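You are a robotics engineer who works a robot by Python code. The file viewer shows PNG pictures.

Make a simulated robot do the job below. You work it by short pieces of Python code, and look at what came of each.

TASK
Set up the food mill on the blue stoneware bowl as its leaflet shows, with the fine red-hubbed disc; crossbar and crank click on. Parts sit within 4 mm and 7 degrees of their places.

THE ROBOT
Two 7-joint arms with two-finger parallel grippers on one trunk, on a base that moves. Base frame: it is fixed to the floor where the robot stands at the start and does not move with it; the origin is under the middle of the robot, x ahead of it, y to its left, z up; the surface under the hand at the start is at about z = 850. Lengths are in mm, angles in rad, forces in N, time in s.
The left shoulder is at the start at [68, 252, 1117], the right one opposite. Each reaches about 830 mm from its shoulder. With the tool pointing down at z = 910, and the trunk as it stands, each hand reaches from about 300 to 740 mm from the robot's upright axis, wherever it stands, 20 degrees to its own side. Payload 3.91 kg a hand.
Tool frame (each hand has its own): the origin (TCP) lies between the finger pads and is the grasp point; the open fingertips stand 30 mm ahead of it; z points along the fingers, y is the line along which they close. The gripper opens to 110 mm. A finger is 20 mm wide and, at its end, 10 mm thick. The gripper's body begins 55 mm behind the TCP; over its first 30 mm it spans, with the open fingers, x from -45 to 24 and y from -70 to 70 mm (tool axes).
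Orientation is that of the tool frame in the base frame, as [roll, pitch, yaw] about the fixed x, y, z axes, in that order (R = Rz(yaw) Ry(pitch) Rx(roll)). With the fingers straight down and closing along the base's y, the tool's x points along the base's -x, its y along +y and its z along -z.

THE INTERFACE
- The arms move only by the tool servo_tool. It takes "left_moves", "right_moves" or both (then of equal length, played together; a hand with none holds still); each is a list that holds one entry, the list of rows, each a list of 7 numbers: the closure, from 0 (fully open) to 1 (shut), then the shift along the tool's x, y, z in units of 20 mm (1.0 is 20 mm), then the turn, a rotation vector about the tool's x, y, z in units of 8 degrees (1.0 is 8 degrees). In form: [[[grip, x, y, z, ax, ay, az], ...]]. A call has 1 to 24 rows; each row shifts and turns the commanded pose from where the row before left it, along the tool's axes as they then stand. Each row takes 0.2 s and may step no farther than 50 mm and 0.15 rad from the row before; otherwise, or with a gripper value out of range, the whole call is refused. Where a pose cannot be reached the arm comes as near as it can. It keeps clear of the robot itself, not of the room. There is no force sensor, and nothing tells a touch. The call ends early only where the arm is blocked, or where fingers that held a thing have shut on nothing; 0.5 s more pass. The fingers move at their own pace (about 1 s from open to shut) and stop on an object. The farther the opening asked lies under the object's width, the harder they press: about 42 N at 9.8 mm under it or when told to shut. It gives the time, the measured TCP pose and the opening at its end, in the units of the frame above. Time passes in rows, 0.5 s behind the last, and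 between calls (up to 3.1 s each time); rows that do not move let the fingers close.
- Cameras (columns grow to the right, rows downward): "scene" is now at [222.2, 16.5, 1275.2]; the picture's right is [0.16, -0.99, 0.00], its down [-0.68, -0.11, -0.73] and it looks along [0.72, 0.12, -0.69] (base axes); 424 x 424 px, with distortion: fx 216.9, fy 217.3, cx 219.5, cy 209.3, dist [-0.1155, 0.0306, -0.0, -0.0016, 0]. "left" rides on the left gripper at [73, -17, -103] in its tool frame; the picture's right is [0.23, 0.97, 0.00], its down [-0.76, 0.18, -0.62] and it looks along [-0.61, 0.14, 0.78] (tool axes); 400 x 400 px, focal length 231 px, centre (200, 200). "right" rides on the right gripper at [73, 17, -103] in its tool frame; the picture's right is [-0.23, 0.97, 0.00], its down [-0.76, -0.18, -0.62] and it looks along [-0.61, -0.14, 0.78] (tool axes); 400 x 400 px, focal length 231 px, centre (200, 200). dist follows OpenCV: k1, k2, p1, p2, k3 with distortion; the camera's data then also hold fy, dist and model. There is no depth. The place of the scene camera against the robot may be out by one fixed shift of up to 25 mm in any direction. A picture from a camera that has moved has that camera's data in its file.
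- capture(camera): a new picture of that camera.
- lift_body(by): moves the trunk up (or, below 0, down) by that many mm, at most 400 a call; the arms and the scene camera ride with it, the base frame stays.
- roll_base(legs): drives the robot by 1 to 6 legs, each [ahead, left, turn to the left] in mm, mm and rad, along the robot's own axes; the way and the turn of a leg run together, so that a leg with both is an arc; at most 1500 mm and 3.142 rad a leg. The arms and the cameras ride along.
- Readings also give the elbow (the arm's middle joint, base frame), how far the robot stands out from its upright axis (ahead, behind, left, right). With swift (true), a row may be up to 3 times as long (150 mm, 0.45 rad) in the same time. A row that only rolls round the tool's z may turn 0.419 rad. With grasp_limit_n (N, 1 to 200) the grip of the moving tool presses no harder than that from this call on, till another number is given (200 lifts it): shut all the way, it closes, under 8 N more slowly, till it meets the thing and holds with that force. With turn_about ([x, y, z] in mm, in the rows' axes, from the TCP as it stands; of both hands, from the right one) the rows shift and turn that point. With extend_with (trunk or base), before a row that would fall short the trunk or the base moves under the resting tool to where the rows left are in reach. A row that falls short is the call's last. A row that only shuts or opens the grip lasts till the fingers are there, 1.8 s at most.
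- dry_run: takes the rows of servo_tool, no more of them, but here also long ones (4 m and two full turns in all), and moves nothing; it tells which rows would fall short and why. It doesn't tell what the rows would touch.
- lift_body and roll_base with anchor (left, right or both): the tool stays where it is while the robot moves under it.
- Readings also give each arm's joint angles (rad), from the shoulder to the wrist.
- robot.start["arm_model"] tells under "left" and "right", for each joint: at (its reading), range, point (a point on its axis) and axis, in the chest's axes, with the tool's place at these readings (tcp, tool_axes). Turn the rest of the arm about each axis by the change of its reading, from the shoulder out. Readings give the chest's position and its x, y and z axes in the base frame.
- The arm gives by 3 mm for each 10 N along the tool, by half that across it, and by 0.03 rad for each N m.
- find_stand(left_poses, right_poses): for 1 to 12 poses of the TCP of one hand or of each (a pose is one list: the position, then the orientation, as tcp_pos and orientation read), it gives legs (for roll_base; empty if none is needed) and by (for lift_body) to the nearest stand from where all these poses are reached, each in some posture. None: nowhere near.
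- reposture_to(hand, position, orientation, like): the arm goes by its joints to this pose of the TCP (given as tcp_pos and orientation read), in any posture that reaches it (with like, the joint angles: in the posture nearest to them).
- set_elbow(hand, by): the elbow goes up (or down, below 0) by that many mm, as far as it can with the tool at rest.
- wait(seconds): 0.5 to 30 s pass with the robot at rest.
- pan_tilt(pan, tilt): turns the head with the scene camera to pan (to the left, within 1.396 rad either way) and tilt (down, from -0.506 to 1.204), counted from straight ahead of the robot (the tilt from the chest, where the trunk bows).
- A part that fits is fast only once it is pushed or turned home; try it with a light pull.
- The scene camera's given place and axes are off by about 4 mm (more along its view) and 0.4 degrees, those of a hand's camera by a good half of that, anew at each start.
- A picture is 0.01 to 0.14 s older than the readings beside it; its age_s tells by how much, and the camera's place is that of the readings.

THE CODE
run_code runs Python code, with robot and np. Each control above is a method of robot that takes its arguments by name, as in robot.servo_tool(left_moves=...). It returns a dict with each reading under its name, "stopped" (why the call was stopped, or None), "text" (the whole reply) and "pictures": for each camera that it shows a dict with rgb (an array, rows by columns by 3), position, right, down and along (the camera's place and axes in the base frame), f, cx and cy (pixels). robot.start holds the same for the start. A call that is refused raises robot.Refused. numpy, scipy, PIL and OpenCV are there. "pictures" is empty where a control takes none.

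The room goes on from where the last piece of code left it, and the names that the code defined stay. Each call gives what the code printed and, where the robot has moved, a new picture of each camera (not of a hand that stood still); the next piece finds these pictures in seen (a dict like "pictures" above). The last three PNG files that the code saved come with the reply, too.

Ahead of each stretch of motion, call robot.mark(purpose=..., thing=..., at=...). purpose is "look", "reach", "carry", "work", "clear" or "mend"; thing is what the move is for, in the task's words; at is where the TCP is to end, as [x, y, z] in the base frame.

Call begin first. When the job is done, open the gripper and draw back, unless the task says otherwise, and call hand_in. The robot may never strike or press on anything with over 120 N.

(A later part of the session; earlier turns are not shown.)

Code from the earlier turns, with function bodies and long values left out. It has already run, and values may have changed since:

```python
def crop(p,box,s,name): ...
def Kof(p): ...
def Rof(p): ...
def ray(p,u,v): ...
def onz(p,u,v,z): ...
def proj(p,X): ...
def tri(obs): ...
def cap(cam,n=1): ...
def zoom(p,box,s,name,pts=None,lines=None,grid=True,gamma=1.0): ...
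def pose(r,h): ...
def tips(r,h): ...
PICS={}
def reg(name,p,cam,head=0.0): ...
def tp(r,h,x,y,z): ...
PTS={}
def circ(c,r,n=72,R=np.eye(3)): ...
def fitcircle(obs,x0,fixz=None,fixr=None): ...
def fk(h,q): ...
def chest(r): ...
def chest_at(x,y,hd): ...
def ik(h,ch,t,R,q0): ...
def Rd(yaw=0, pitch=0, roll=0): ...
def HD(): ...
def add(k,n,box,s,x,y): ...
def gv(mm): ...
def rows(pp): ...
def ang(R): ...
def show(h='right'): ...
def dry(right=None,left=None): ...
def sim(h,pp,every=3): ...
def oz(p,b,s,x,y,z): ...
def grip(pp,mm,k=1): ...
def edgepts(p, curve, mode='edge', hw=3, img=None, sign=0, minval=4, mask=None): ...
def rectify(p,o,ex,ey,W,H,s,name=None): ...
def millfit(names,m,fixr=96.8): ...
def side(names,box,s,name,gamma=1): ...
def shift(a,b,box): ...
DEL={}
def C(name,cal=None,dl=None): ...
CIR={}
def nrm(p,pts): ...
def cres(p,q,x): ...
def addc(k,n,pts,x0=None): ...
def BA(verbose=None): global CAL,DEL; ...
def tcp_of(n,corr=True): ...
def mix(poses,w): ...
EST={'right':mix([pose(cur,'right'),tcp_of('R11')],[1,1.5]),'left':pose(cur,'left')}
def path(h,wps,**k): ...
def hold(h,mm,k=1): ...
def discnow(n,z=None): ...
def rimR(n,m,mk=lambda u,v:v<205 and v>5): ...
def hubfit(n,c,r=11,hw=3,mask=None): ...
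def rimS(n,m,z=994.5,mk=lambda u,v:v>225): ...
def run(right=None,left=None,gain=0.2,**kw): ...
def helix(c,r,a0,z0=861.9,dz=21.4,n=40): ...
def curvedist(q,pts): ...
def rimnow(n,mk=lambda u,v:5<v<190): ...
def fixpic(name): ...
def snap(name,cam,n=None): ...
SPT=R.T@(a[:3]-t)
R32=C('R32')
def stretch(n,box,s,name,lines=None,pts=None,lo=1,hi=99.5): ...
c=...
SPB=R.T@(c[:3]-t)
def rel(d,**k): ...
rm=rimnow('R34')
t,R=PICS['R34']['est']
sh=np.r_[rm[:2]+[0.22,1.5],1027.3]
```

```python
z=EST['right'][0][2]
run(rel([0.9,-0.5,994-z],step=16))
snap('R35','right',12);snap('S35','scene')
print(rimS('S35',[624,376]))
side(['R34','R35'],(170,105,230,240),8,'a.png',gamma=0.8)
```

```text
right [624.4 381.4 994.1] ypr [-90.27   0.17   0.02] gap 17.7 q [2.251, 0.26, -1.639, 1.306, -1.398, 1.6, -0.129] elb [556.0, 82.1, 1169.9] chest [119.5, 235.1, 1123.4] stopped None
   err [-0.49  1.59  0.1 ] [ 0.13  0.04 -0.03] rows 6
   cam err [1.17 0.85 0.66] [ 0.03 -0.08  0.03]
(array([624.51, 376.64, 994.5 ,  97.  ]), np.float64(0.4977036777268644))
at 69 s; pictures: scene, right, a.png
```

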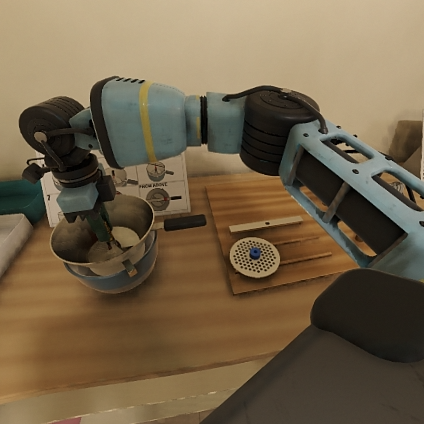

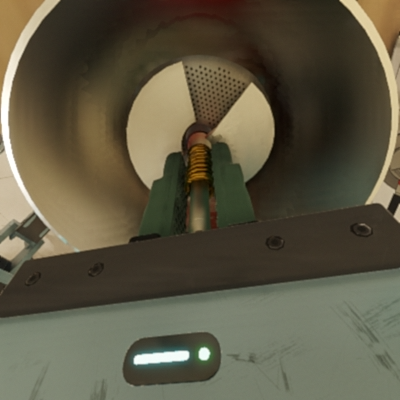

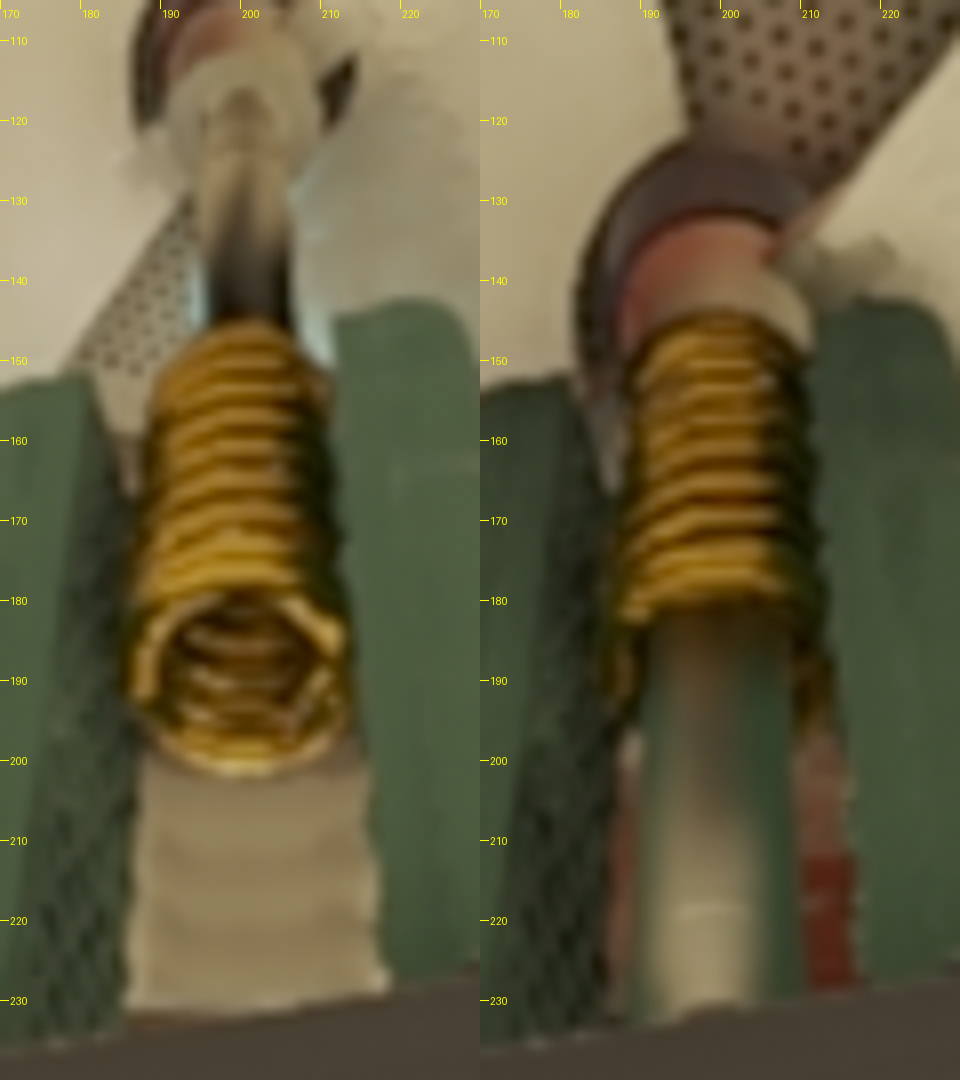

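```python
robot.mark(purpose='clear',thing='spring',at=[625,360,1080])
run(hold('right',42),grasp_limit_n=200)
snap('R36','right',8)
run(rel([[0,0,66],[1,-25,86]],step=32))
snap('R37','right',16);snap('S37','scene')
robot.mark(purpose='reach',thing='crossbar',at=[673.7,4.1,891])
run(path('right',[((660,120,1050),Rd(-90.3)),((673.7,4.1,965),Rd(-90.6),46)],blend=1.5,step=45))
snap('R38','right',12);snap('S38','scene')
print(rimS('S38',[624,376]));rimnow('R37')
zoom(C('R37'),(60,0,340,240),3.7,'a.png',gamma=0.9)
zoom(C('R38'),(90,0,290,240),4.2,'b.png',pts=[PTS[k] for k in('barhole','barLnear','barLfar','barRnear')])
zoom(C('R4'),(0,40,120,250),5,'c.png',gamma=0.7)
```

```text
right [626.  381.4 993.6] ypr [-90.27   0.17   0.02] gap 41.6 q [2.25, 0.26, -1.639, 1.302, -1.4, 1.6, -0.133] elb [556.0, 82.1, 1169.9] chest [119.5, 235.1, 1123.5] stopped None
   err [ 1.01  1.36 -0.49] [ 0.12  0.05 -0.03] rows 1
   cam err [2.19 0.08 0.69] [ 0.1   0.01 -0.  ]
right [ 626.9  355.5 1080.3] ypr [-90.27   0.17   0.09] gap 41.6 q [2.372, 0.309, -1.566, 1.299, -1.319, 1.742, -0.157] elb [550.8, 60.8, 1208.8] chest [119.5, 235.0, 1123.4] stopped None
   err [0.57 0.35 0.17] [ 0.09 -0.03 -0.03] rows 5
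   cam err [-0.34 -0.5   0.81] [ 0.09 -0.06 -0.08]
right [675.5   4.9 962.4] ypr [-90.22  -0.46  -0.03] gap 44.5 q [2.22, 1.265, -1.646, 1.81, -1.506, 1.621, -0.625] elb [470.7, -223.4, 1132.5] chest [119.3, 233.9, 1126.8] stopped None
   err [ 1.8  0.8 -2.6] [0.46 0.03 0.38] rows 11
   cam err [ 1.23  0.94 -0.99] [ 0.35 -0.01  0.47]
(array([624.92, 376.95, 994.5 ,  97.  ]), np.float64(0.178618378013799))
R37 rim 57 [624.42 377.49 994.02  97.1 ] 0.08
at 74 s; pictures: scene, right, a.png, b.png, c.png
```

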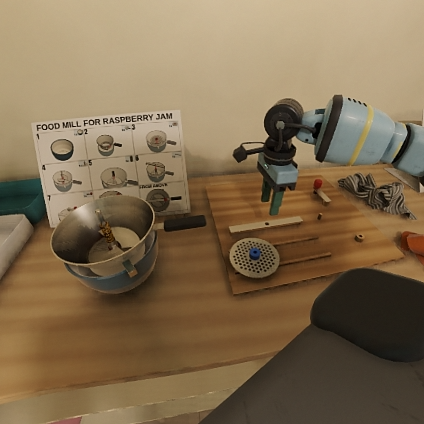

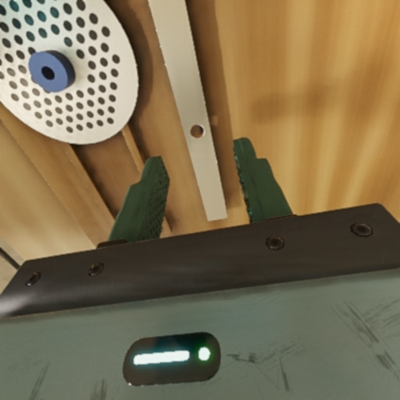

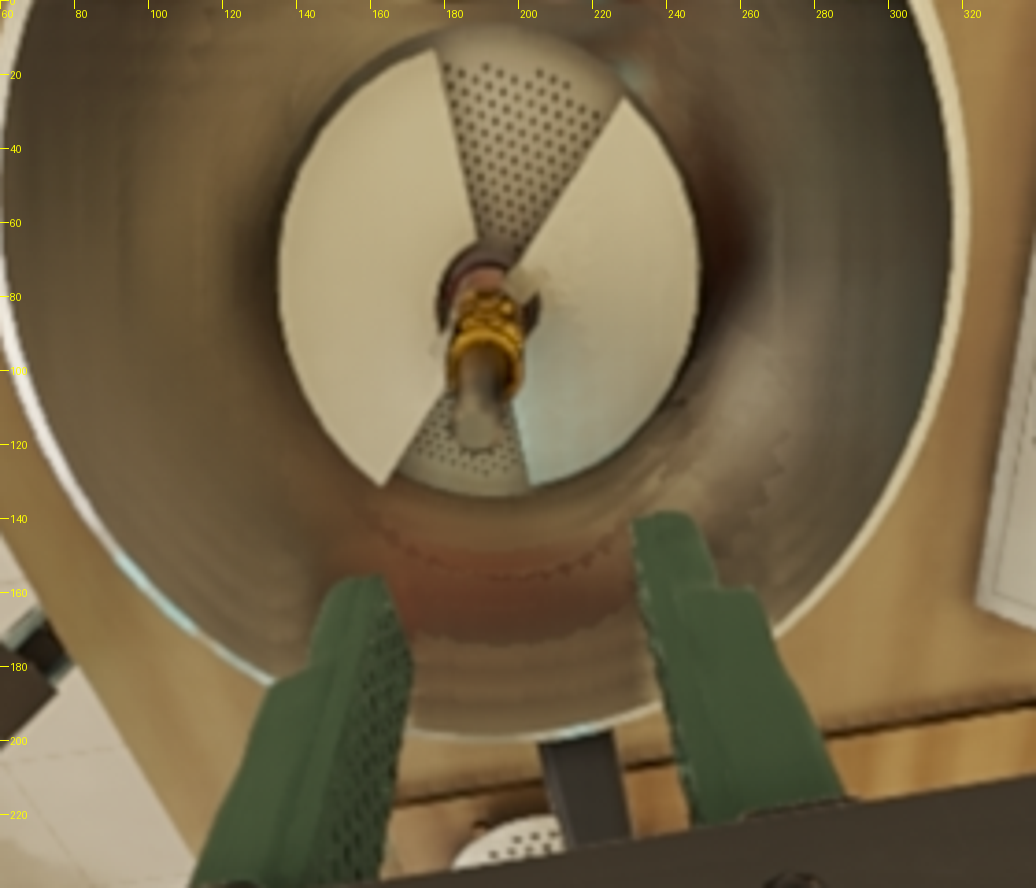

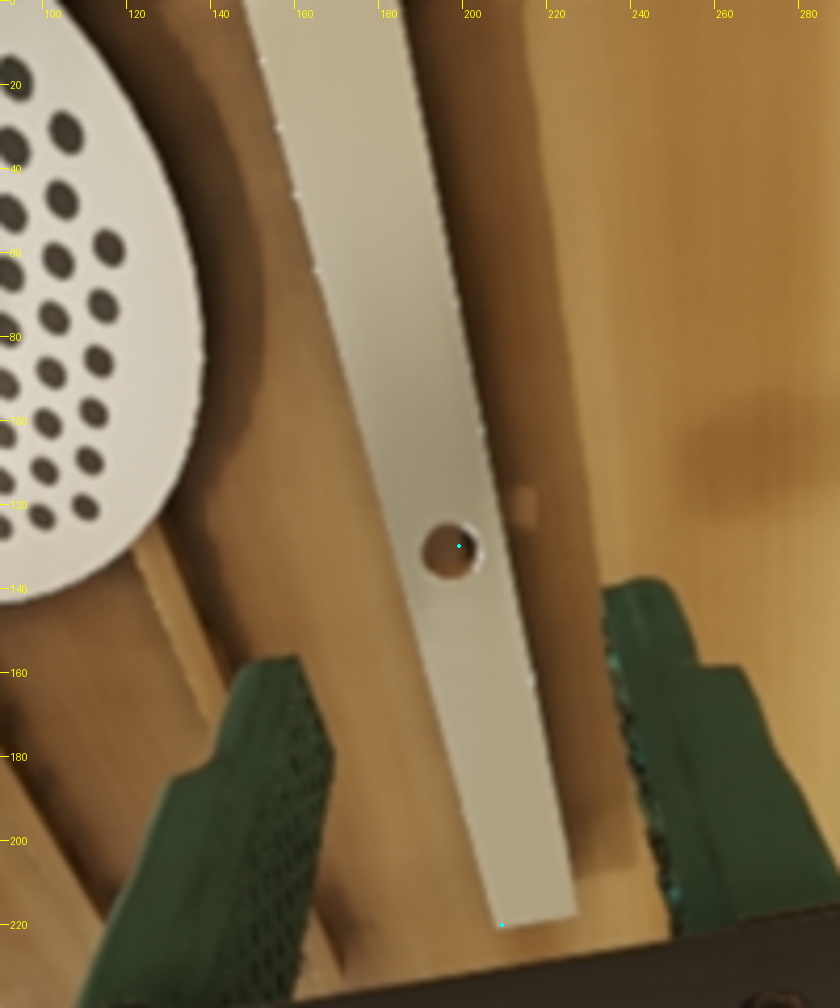

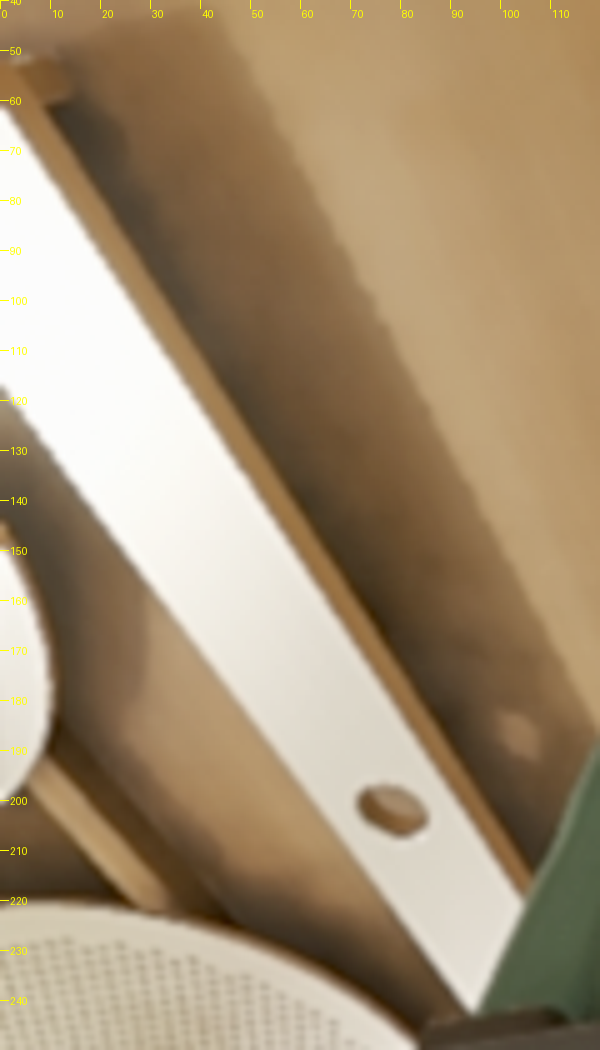

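```python
b=(90,0)
add('barhole','R38',b,4.2,452,550);add('barRnear','R38',b,4.2,495,930);add('barRfar','R38',b,4.2,579,914)
add('barRnear','R31',(0,0),2.6,353,139);add('barRfar','R31',(0,0),2.6,474,106);add('barhole','R4',(0,40),5,393,811)
BA(['barhole','barRnear','barRfar','barLnear','barLfar'])
P=PTS;dirv=(P['barLnear']+P['barLfar']-P['barRnear']-P['barRfar'])/2;print(dirv,np.degrees(np.arctan2(dirv[1],dirv[0])),(P['barLnear']+P['barLfar']+P['barRnear']+P['barRfar'])/4)
def onx(p,u,v,x):
    o,r=ray(p,u,v); return o+r*(x-o[0])/r[0]
R4=C('R4')
for n,(x,y) in dict(top=(250,465),under=(268,455),clipin_top=(45,108),clipin_bot=(75,95),clipout_bot=(55,55)).items(): print(n,onx(R4,x/5,40+y/5,686.2))
print(DEL['R38'],tcp_of('R38')[0],EST['right'][0])
R37=C('R37');rm=rimnow('R37');b=(60,0)
print('shaft-rim',oz(R37,b,3.7,476,430,1027.3)[:2]-rm[:2])
for x,y,z in[(538,745,974),(568,845,974),(612,733,972),(632,835,972)]:print(oz(R37,b,3.7,x,y,z))
a=oz(R37,b,3.7,435,47,919.5);c=oz(R37,b,3.7,529,486,919.5);print('blades',(a+c)/2,np.degrees(np.arctan2(*(a-c)[[1,0]])))
print('handle shift px',shift('S11','S38',(190,208,212,230)),shift('S11','S38',(160,212,175,235)))
stretch('R37',(170,85,210,130),20,'a.png')
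```

```text
barhole [673.2    4.16 876.62] [('S0', [-0.2, -0.1]), ('R0', [-0.0, 0.4]), ('S2', [0.2, 0.1]), ('S1', [-0.1, 0.0]), ('R2', [0.0, -0.6]), ('R3', [-0.1, 0.0]), ('R38', [0.2, -0.1]), ('R4', [0.0, 0.0])]
barLnear [663.17 108.32 876.33] [('S0', [-0.3, 0.7]), ('L0', [-0.1, 0.3]), ('S2', [0.0, -0.1]), ('R2', [-0.4, -0.2]), ('S1', [-0.3, -0.0]), ('R3', [0.1, -0.0])]
barLfar [686.03 107.79 876.22] [('S0', [-0.1, 0.0]), ('L0', [-0.1, -0.1]), ('S2', [-0.4, -0.1]), ('R2', [0.1, -0.1]), ('S1', [0.2, -0.1]), ('R3', [-0.0, 0.1])]
barRnear [660.27 -99.86 877.75] [('S0', [0.1, 0.0]), ('L0', [0.0, 0.1]), ('R0', [0.3, 0.1]), ('R38', [0.3, -0.2]), ('R31', [-0.1, 0.1])]
barRfar [ 682.6  -100.12  877.14] [('R38', [-0.1, 0.0]), ('R31', [0.1, -0.0])]
{'scene': array([  0.03,   2.74,  -3.41,   0.11,  -0.14,   0.05,  -3.39, -17.83,  -9.42]), 'left': array([-0.01,  3.44,  0.89,  0.09,  0.04,  0.28]), 'right': array([ 0.14,  1.33, -0.61,  0.09,  0.14, -0.07])} 98.7
[  3.16 208.04  -1.17] 89.12939787708966 [673.02   4.03 876.86]
top [686.2   61.43 875.85]
under [686.2   61.06 871.47]
clipin_top [686.2  103.17 871.36]
clipin_bot [686.2  103.73 865.24]
clipout_bot [686.2  107.76 864.41]
[ 0.52 -0.53 -0.01  0.07  0.06  0.01] [674.75   4.66 964.26] [673.99   4.28 964.67]
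R37 rim 57 [624.39 377.49 994.07  97.1 ] 0.08
shaft-rim [0.37 0.98]
[611.68 261.89 974.  ]
[612.19 215.81 974.  ]
[635.07 259.63 972.  ]
[634.48 213.44 972.  ]
blades [624.57 378.8  919.5 ] 88.84738126967551
handle shift px [-0.59  0.75] [-0.58  0.62]
at 74 s; pictures: a.png
```

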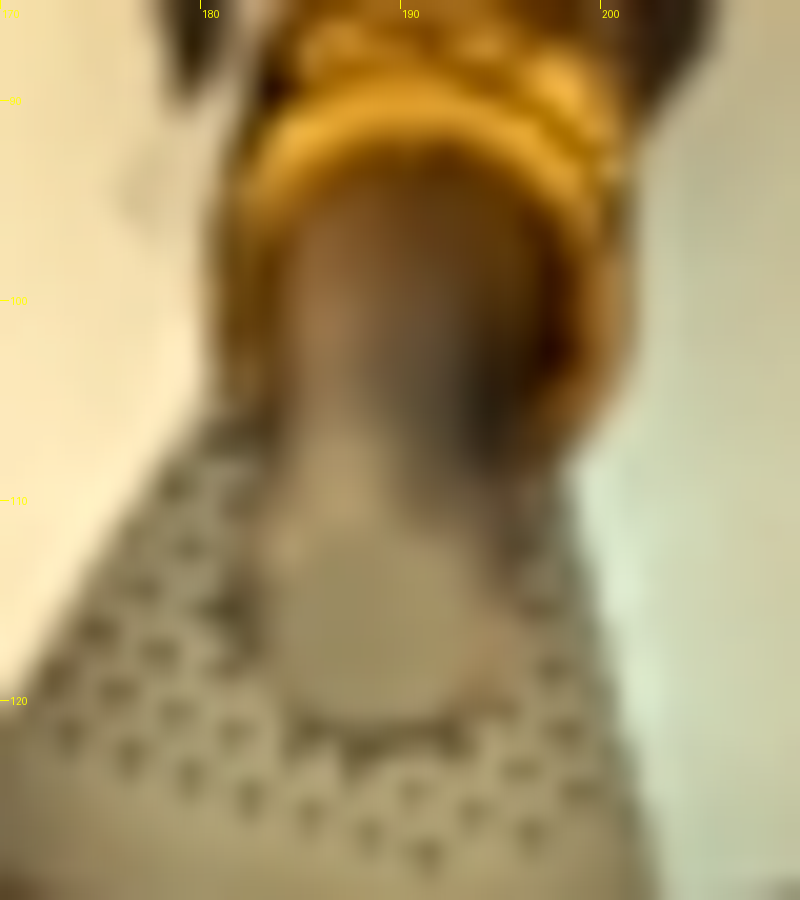

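```python
EST['right']=(tcp_of('R38')[0],mix([EST['right'],tcp_of('R38')],[1,1])[1])
robot.mark(purpose='reach',thing='crossbar',at=[673,4.1,895])
run(grip(path('right',[((673.0,4.1,925),Rd(-90.85)),((673.0,4.1,895),Rd(-90.85),36)],step=22),0))
snap('R39','right',12);snap('S39','scene')
zoom(C('R39'),(90,0,290,240),4.2,'b.png',pts=[PTS[k] for k in('barhole','barLnear','barLfar','barRnear')])
zoom(C('S39'),(220,180,320,245),10,'a.png',gamma=0.7)
```

```text
right [673.4   5.7 893.4] ypr [-90.62   0.29  -0.09] gap 21.4 q [2.084, 1.265, -1.686, 1.817, -1.59, 1.477, -0.607] elb [473.4, -226.5, 1116.1] chest [119.4, 233.8, 1126.8] stopped None
   err [ 0.4  1.6 -1.6] [-0.29  0.09  0.23] rows 6
   cam err [ 0.35 -0.28 -0.41] [-0.22  0.16  0.1 ]
at 76 s; pictures: scene, right, b.png, a.png
```

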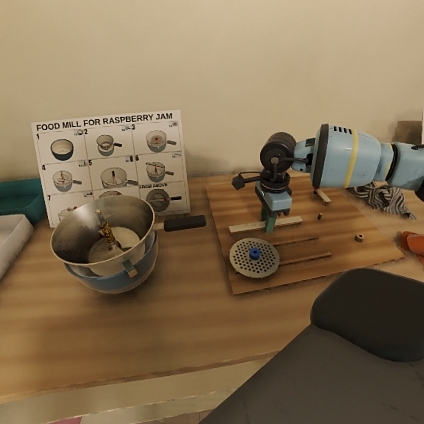

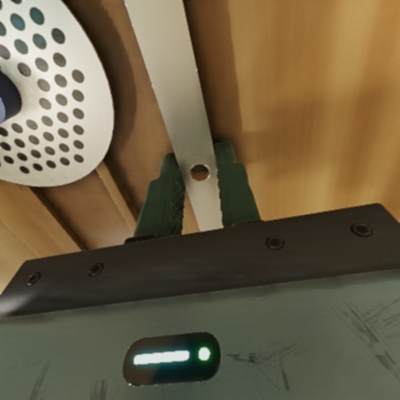

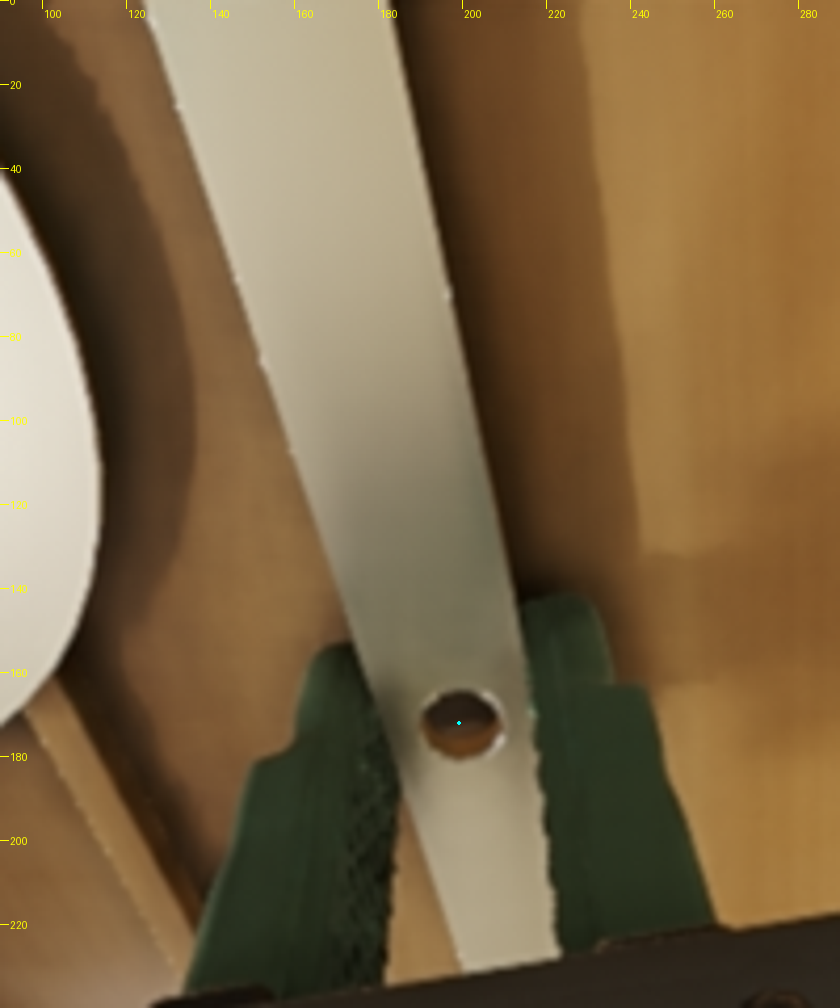

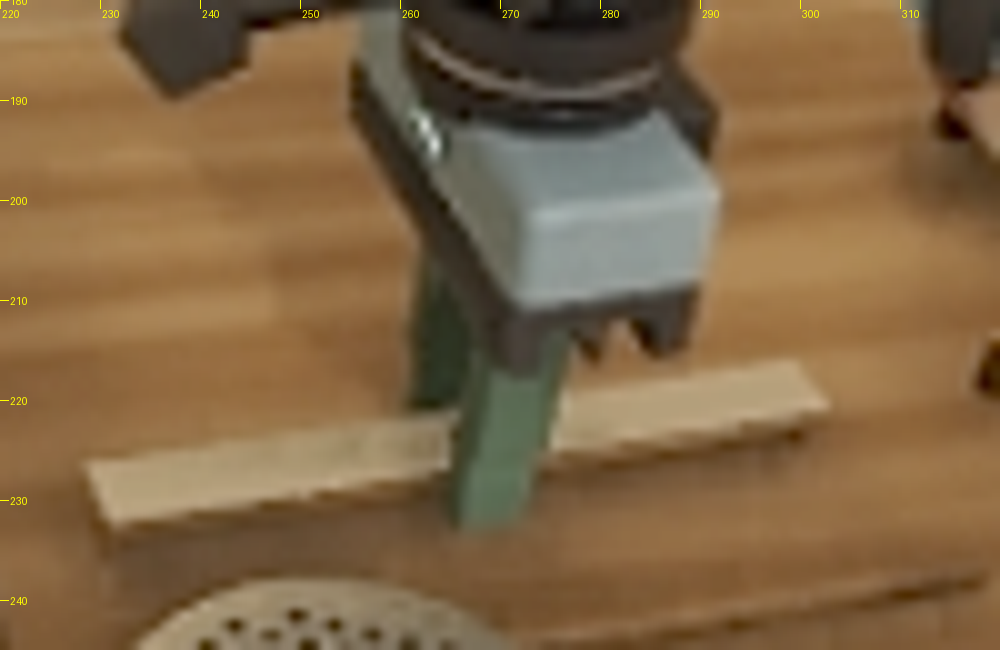

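```python
t,R=PICS['R39']['est'];HOLE=R.T@(onz(C('R39'),199.9,172.3,876.7)-t);print(HOLE);g39=(t,R)
robot.mark(purpose='carry',thing='crossbar',at=[625,377.5,1017])
t,R=EST['right']
pp=path('right',[(t+[0,5,65],None),((655,110,1078),Rd(-90.6)),((625.0,345,1086),Rd(-90.6)),((625.0,378,1075),Rd(-90.6)),((625.0,378,1060),Rd(-90.6))],blend=0.5,step=38)
print([ (np.round(p[0]).tolist()) for p in pp]);run(pp)
snap('R40','right',16);snap('S40','scene');snap('L40','left')
mkb=lambda u,v:5<v<195 and (u<120 or u>250)
rm=rimnow('R40',mkb);t,R=PICS['R40']['est'];print('shaft',rm[:2]+[0.3,1.1],'hole',t+R@HOLE)
side(['R39','R40'],(110,0,240,240),4,'a.png',gamma=0.9)
def bar(t,R): return np.array([t+R@(HOLE+[x,y,0]) for x,y in[(104,11.2),(104,-11.2),(-104,-11.2),(-104,11.2),(104,11.2)]])
zoom(C('S40'),(30,170,170,290),7,'b.png',gamma=0.8,lines=[bar(t,R)])
```

```text
[-0.06  0.5  18.12]
[[673.0, 4.0, 895.0], [673.0, 5.0, 908.0], [673.0, 8.0, 934.0], [671.0, 18.0, 967.0], [668.0, 39.0, 994.0], [664.0, 62.0, 1021.0], [659.0, 85.0, 1049.0], [655.0, 110.0, 1071.0], [651.0, 143.0, 1079.0], [646.0, 178.0, 1080.0], [642.0, 213.0, 1082.0], [637.0, 249.0, 1083.0], [633.0, 284.0, 1084.0], [628.0, 320.0, 1085.0], [625.0, 354.0, 1081.0], [625.0, 372.0, 1069.0], [625.0, 378.0, 1060.0]]
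right [ 625.8  380.  1058. ] ypr [-90.62   0.29  -0.09] gap 21.4 q [2.321, 0.243, -1.567, 1.237, -1.356, 1.716, -0.15] elb [545.6, 84.4, 1199.3] chest [119.3, 234.0, 1127.1] stopped None
   err [ 0.8  2.  -2. ] [-0.29  0.09 -0.02] rows 16
   cam err [ 1.05  0.92 -1.24] [-0.26  0.2  -0.08]
R40 rim 61 [624.44 375.73 995.02  97.1 ] 0.08
shaft [624.74 376.83] hole [ 625.64  378.12 1041.57]
at 80 s; pictures: scene, right, a.png, b.png
```

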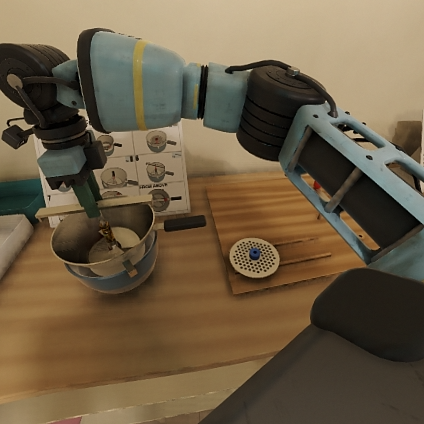

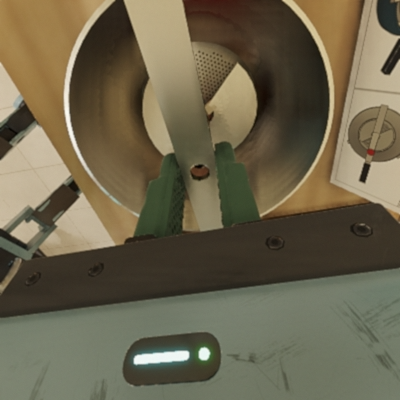

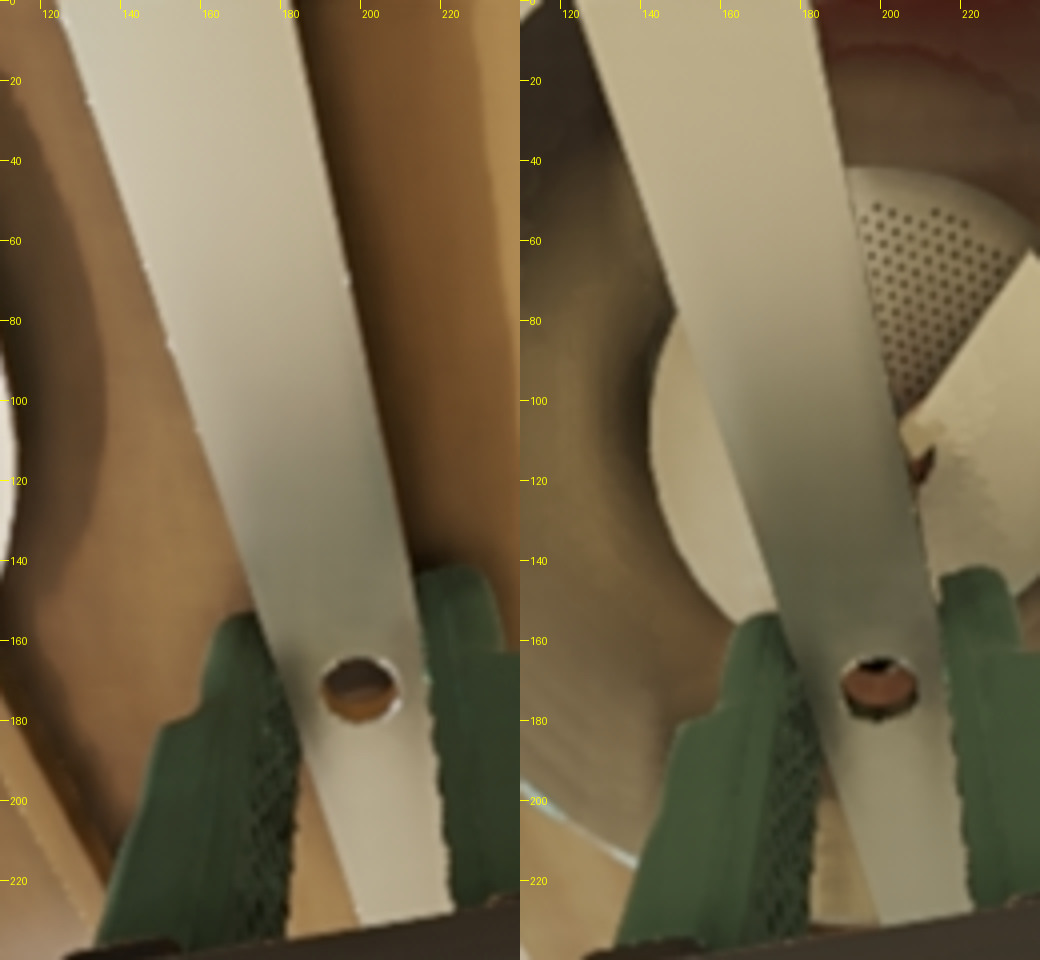

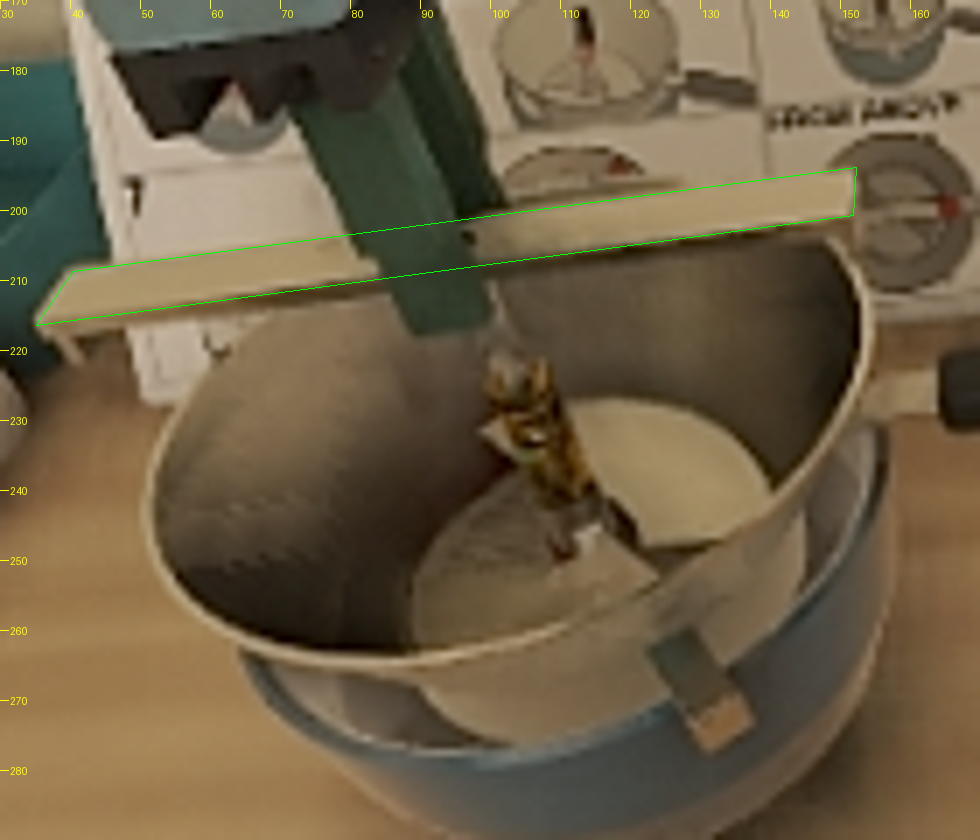

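```python
EST['right']=PICS['R40']['est']
run(rel([-1.1,-1.7,-5],n=2))
snap('R41','right',16)
rm=rimnow('R41',mkb);t,R=PICS['R41']['est'];print('shaft',rm[:2]+[0.3,1.1],'hole',t+R@HOLE)
stretch('R41',(180,152,220,192),20,'a.png',lines=[circ(np.r_[rm[:2]+[0.3,1.1],rm[2]+33.3],3.9)])
```

```text
right [ 624.9  377.3 1054.4] ypr [-90.62   0.29  -0.21] gap 21.4 q [2.314, 0.253, -1.569, 1.255, -1.358, 1.709, -0.145] elb [548.2, 84.2, 1198.9] chest [119.3, 233.8, 1127.1] stopped None
   err [ 0.81  0.73 -0.29] [-0.01  0.06  0.03] rows 2
   cam err [ 2.02  0.29 -1.12] [ 0.08  0.06 -0.06]
R41 rim 58 [623.9  376.56 994.35  97.1 ] 0.09
shaft [624.2  377.66] hole [ 624.83  376.52 1036.41]
at 80 s; pictures: scene, right, a.png
```

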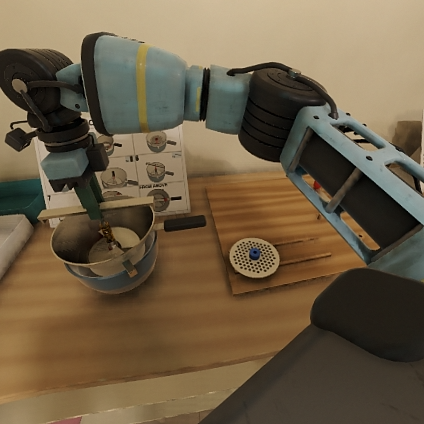

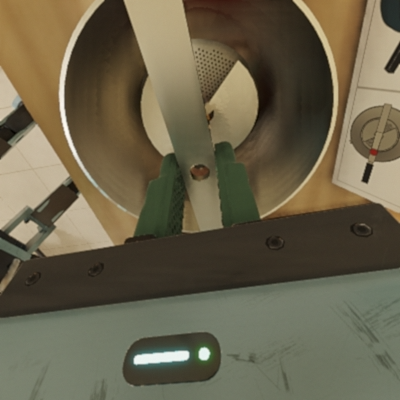

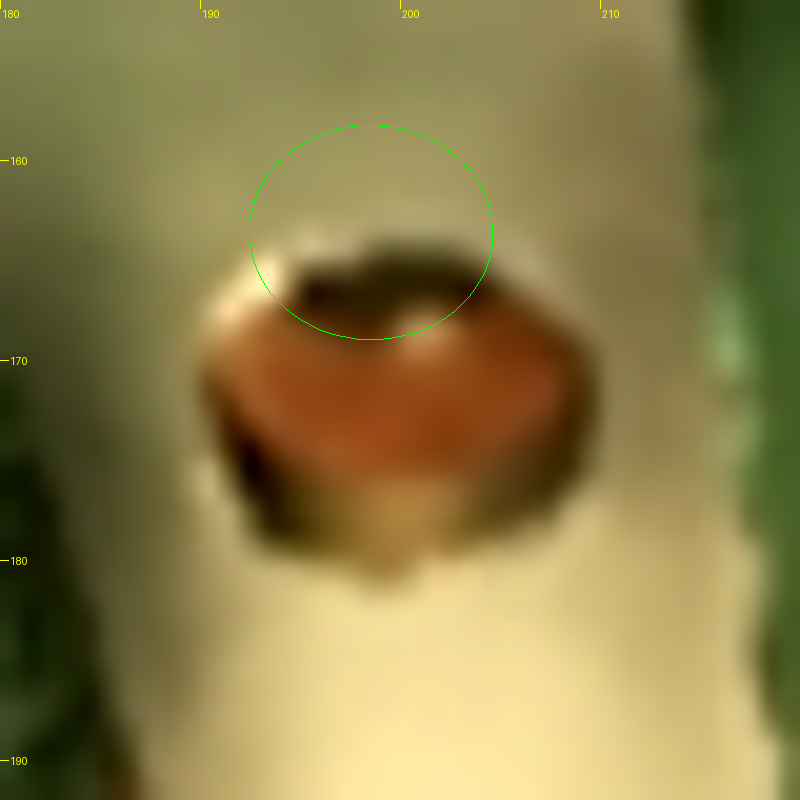

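```python
z=EST['right'][0][2]
run(rel([[-0.6,0.5,-2],[-0.6,0.4,1035-z]],step=6))
snap('R42','right',16);snap('S42','scene')
rm=rimnow('R42',mkb);t,R=PICS['R42']['est'];print('shaft',rm[:2]+[0.3,1.1],'hole',t+R@HOLE)
side(['R41','R42'],(110,0,240,240),4,'a.png',gamma=0.9)
zoom(C('S42'),(30,170,170,290),7,'b.png',gamma=0.8)
```

```text
right [ 623.6  376.9 1034.9] ypr [-90.62   0.29  -0.09] gap 21.4 q [2.285, 0.264, -1.581, 1.286, -1.379, 1.677, -0.129] elb [551.7, 85.4, 1188.2] chest [119.3, 233.9, 1127.1] stopped None
   err [-0.2  -0.16 -0.1 ] [-0.02 -0.07  0.04] rows 5
   cam err [ 2.33 -0.72 -0.59] [ 0.02 -0.06 -0.03]
R42 rim 49 [624.86 377.24 995.15  97.1 ] 0.1
shaft [625.16 378.34] hole [ 624.53  376.81 1016.8 ]
at 82 s; pictures: scene, right, a.png, b.png
```

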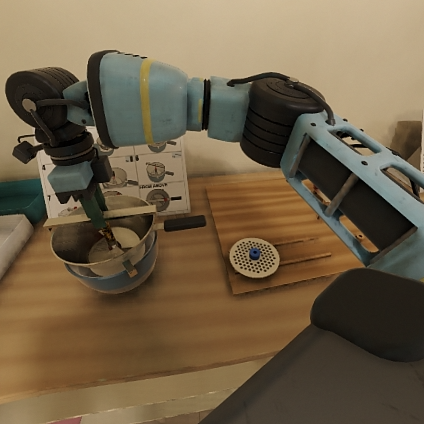

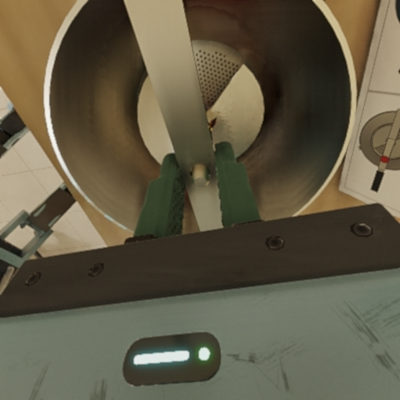

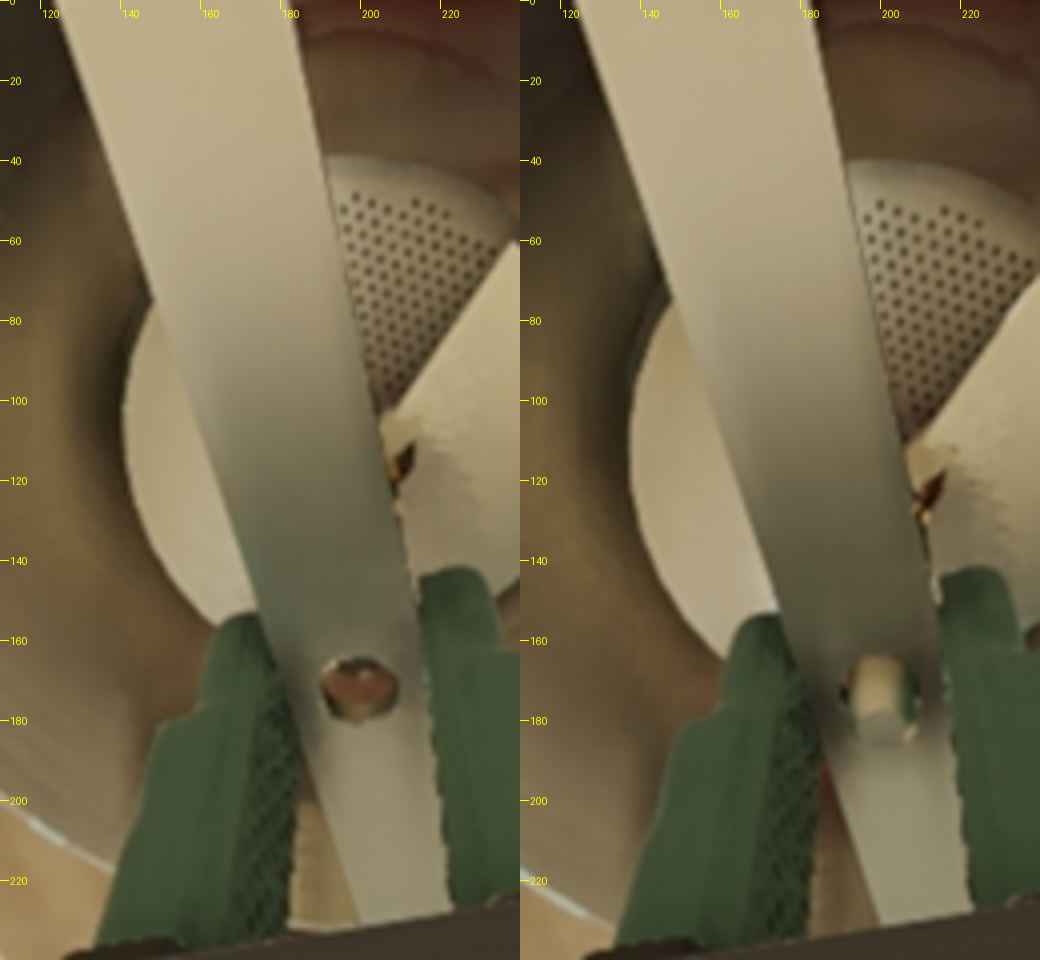

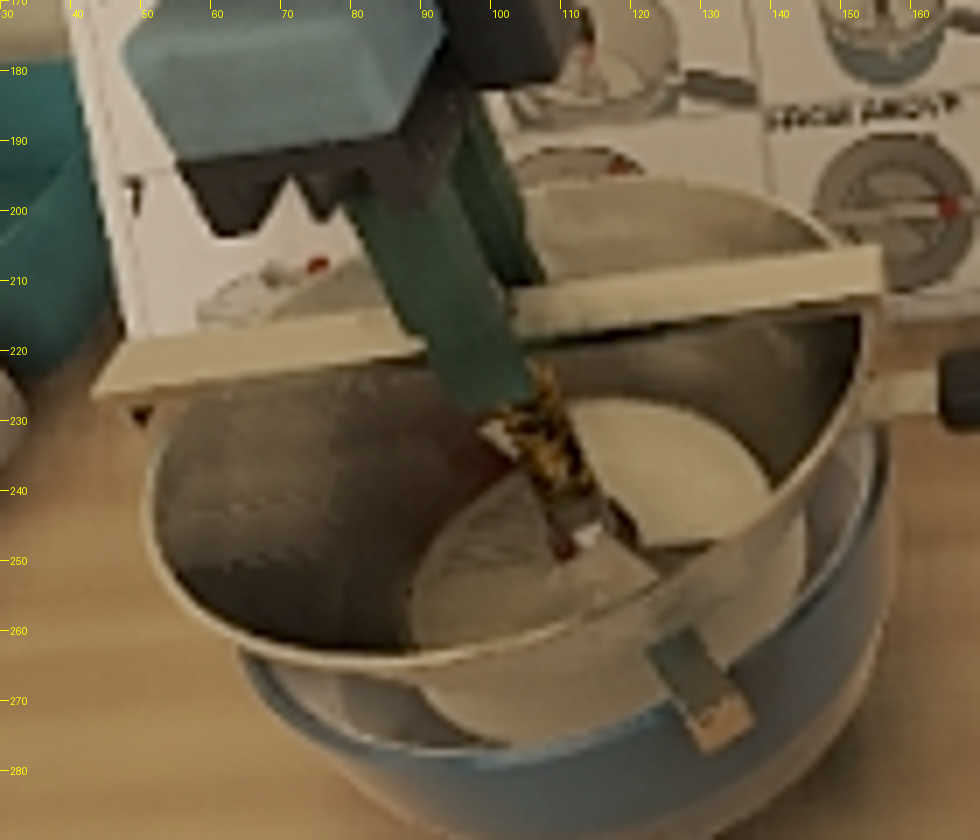

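```python
def barh(n):
    p=C(n);t,R=PICS[n]['est'];x=CIR['rim3']['x'].copy();x[2]+=t[2]-pose(PICS[n]['st'],'right')[0][2]
    for i in range(3):
        e=rimR(n,x[:3],mkb);x,er=fitcircle([(p,e)],x,fixr=97.1)
    h=t+R@HOLE;print(n,'cmd z',round(t[2],1),'rim',x,len(e),round(er,2),'bar-rim',h-x[:3]);return x
z=EST['right'][0][2]
run(rel([[0.2,0.3,-4],[0.2,0.3,1016.5-z]],step=6),gain=0)
snap('R43','right',12);snap('S43','scene');snap('L43','left')
barh('R42');barh('R43')
side(['R42','R43'],(110,0,240,240),4,'a.png',gamma=0.9)
zoom(C('S43'),(30,170,170,290),7,'b.png',gamma=0.8)
```

```text
right [ 624.7  378.3 1018.9] ypr [-90.62   0.17   0.02] gap 21.4 q [2.272, 0.267, -1.613, 1.3, -1.382, 1.639, -0.126] elb [553.6, 77.7, 1183.8] chest [119.4, 233.3, 1127.0] stopped None
   err [0.44 1.04 2.4 ] [ 0.09 -0.17  0.04] rows 5
   cam err [0.42 0.45 2.41] [ 0.1  -0.   -0.08]
R42 cmd z 1034.9 rim [624.86 377.24 995.15  97.1 ] 49 0.1 bar-rim [-0.34 -0.43 21.65]
R43 cmd z 1016.5 rim [624.64 376.88 992.14  97.1 ] 35 0.26 bar-rim [0.1  0.27 6.24]
at 83 s; pictures: scene, right, a.png, b.png
```

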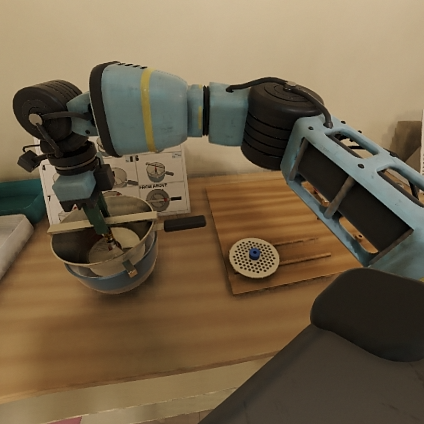

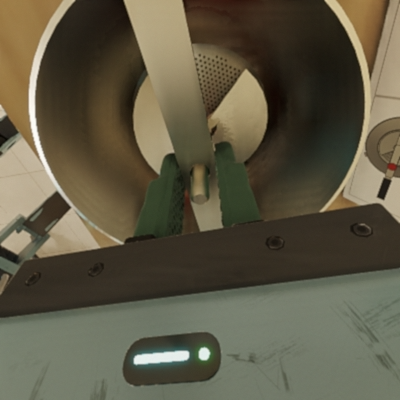

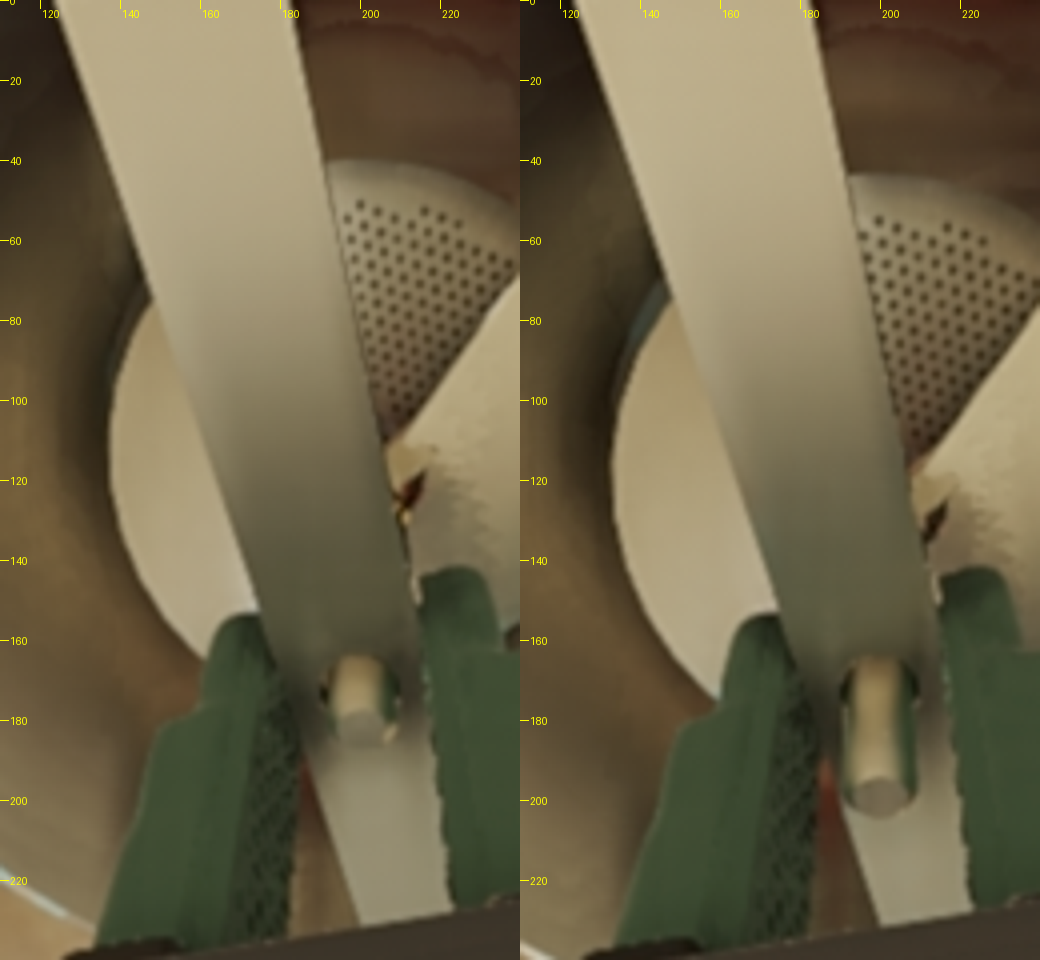

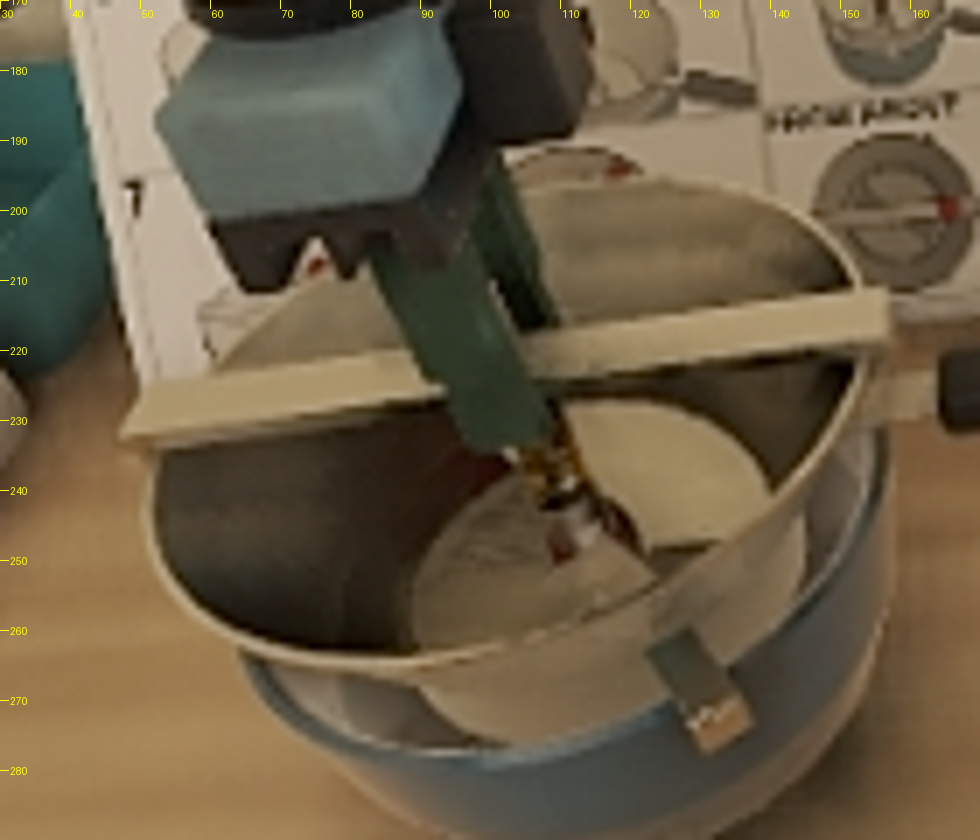

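```python
robot.mark(purpose='work',thing='crossbar',at=[624.5,377.5,1017])
pp=rel([0,0,-5.5],n=3,ease=False);pp+=[pp[-1]]
run(pp,gain=0)
snap('R44','right',12);snap('S44','scene')
barh('R44');print(rimS('S44',[624,376],mk=lambda u,v:v>238),rimS('S43',[624,376],mk=lambda u,v:v>238))
side(['R43','R44'],(110,0,240,240),4,'a.png',gamma=0.9)
```

```text
right [ 624.   376.8 1018.7] ypr [-90.73   0.29   0.02] gap 21.4 q [2.269, 0.267, -1.613, 1.299, -1.384, 1.639, -0.127] elb [552.8, 82.4, 1178.4] chest [118.9, 234.1, 1126.8] stopped None
   err [-0.26 -0.46  7.7 ] [-0.02 -0.17 -0.08] rows 4
   cam err [ 0.53 -0.66  7.08] [ 0.09 -0.14 -0.11]
R44 cmd z 1011.0 rim [624.74 377.33 987.54  97.1 ] 33 0.23 bar-rim [ 0.02 -0.21  5.33]
(array([624.51, 376.73, 994.5 ,  97.  ]), np.float64(0.4831910113832253)) (array([624.52, 376.85, 994.5 ,  97.  ]), np.float64(0.49359861882806016))
at 84 s; pictures: scene, a.png
```

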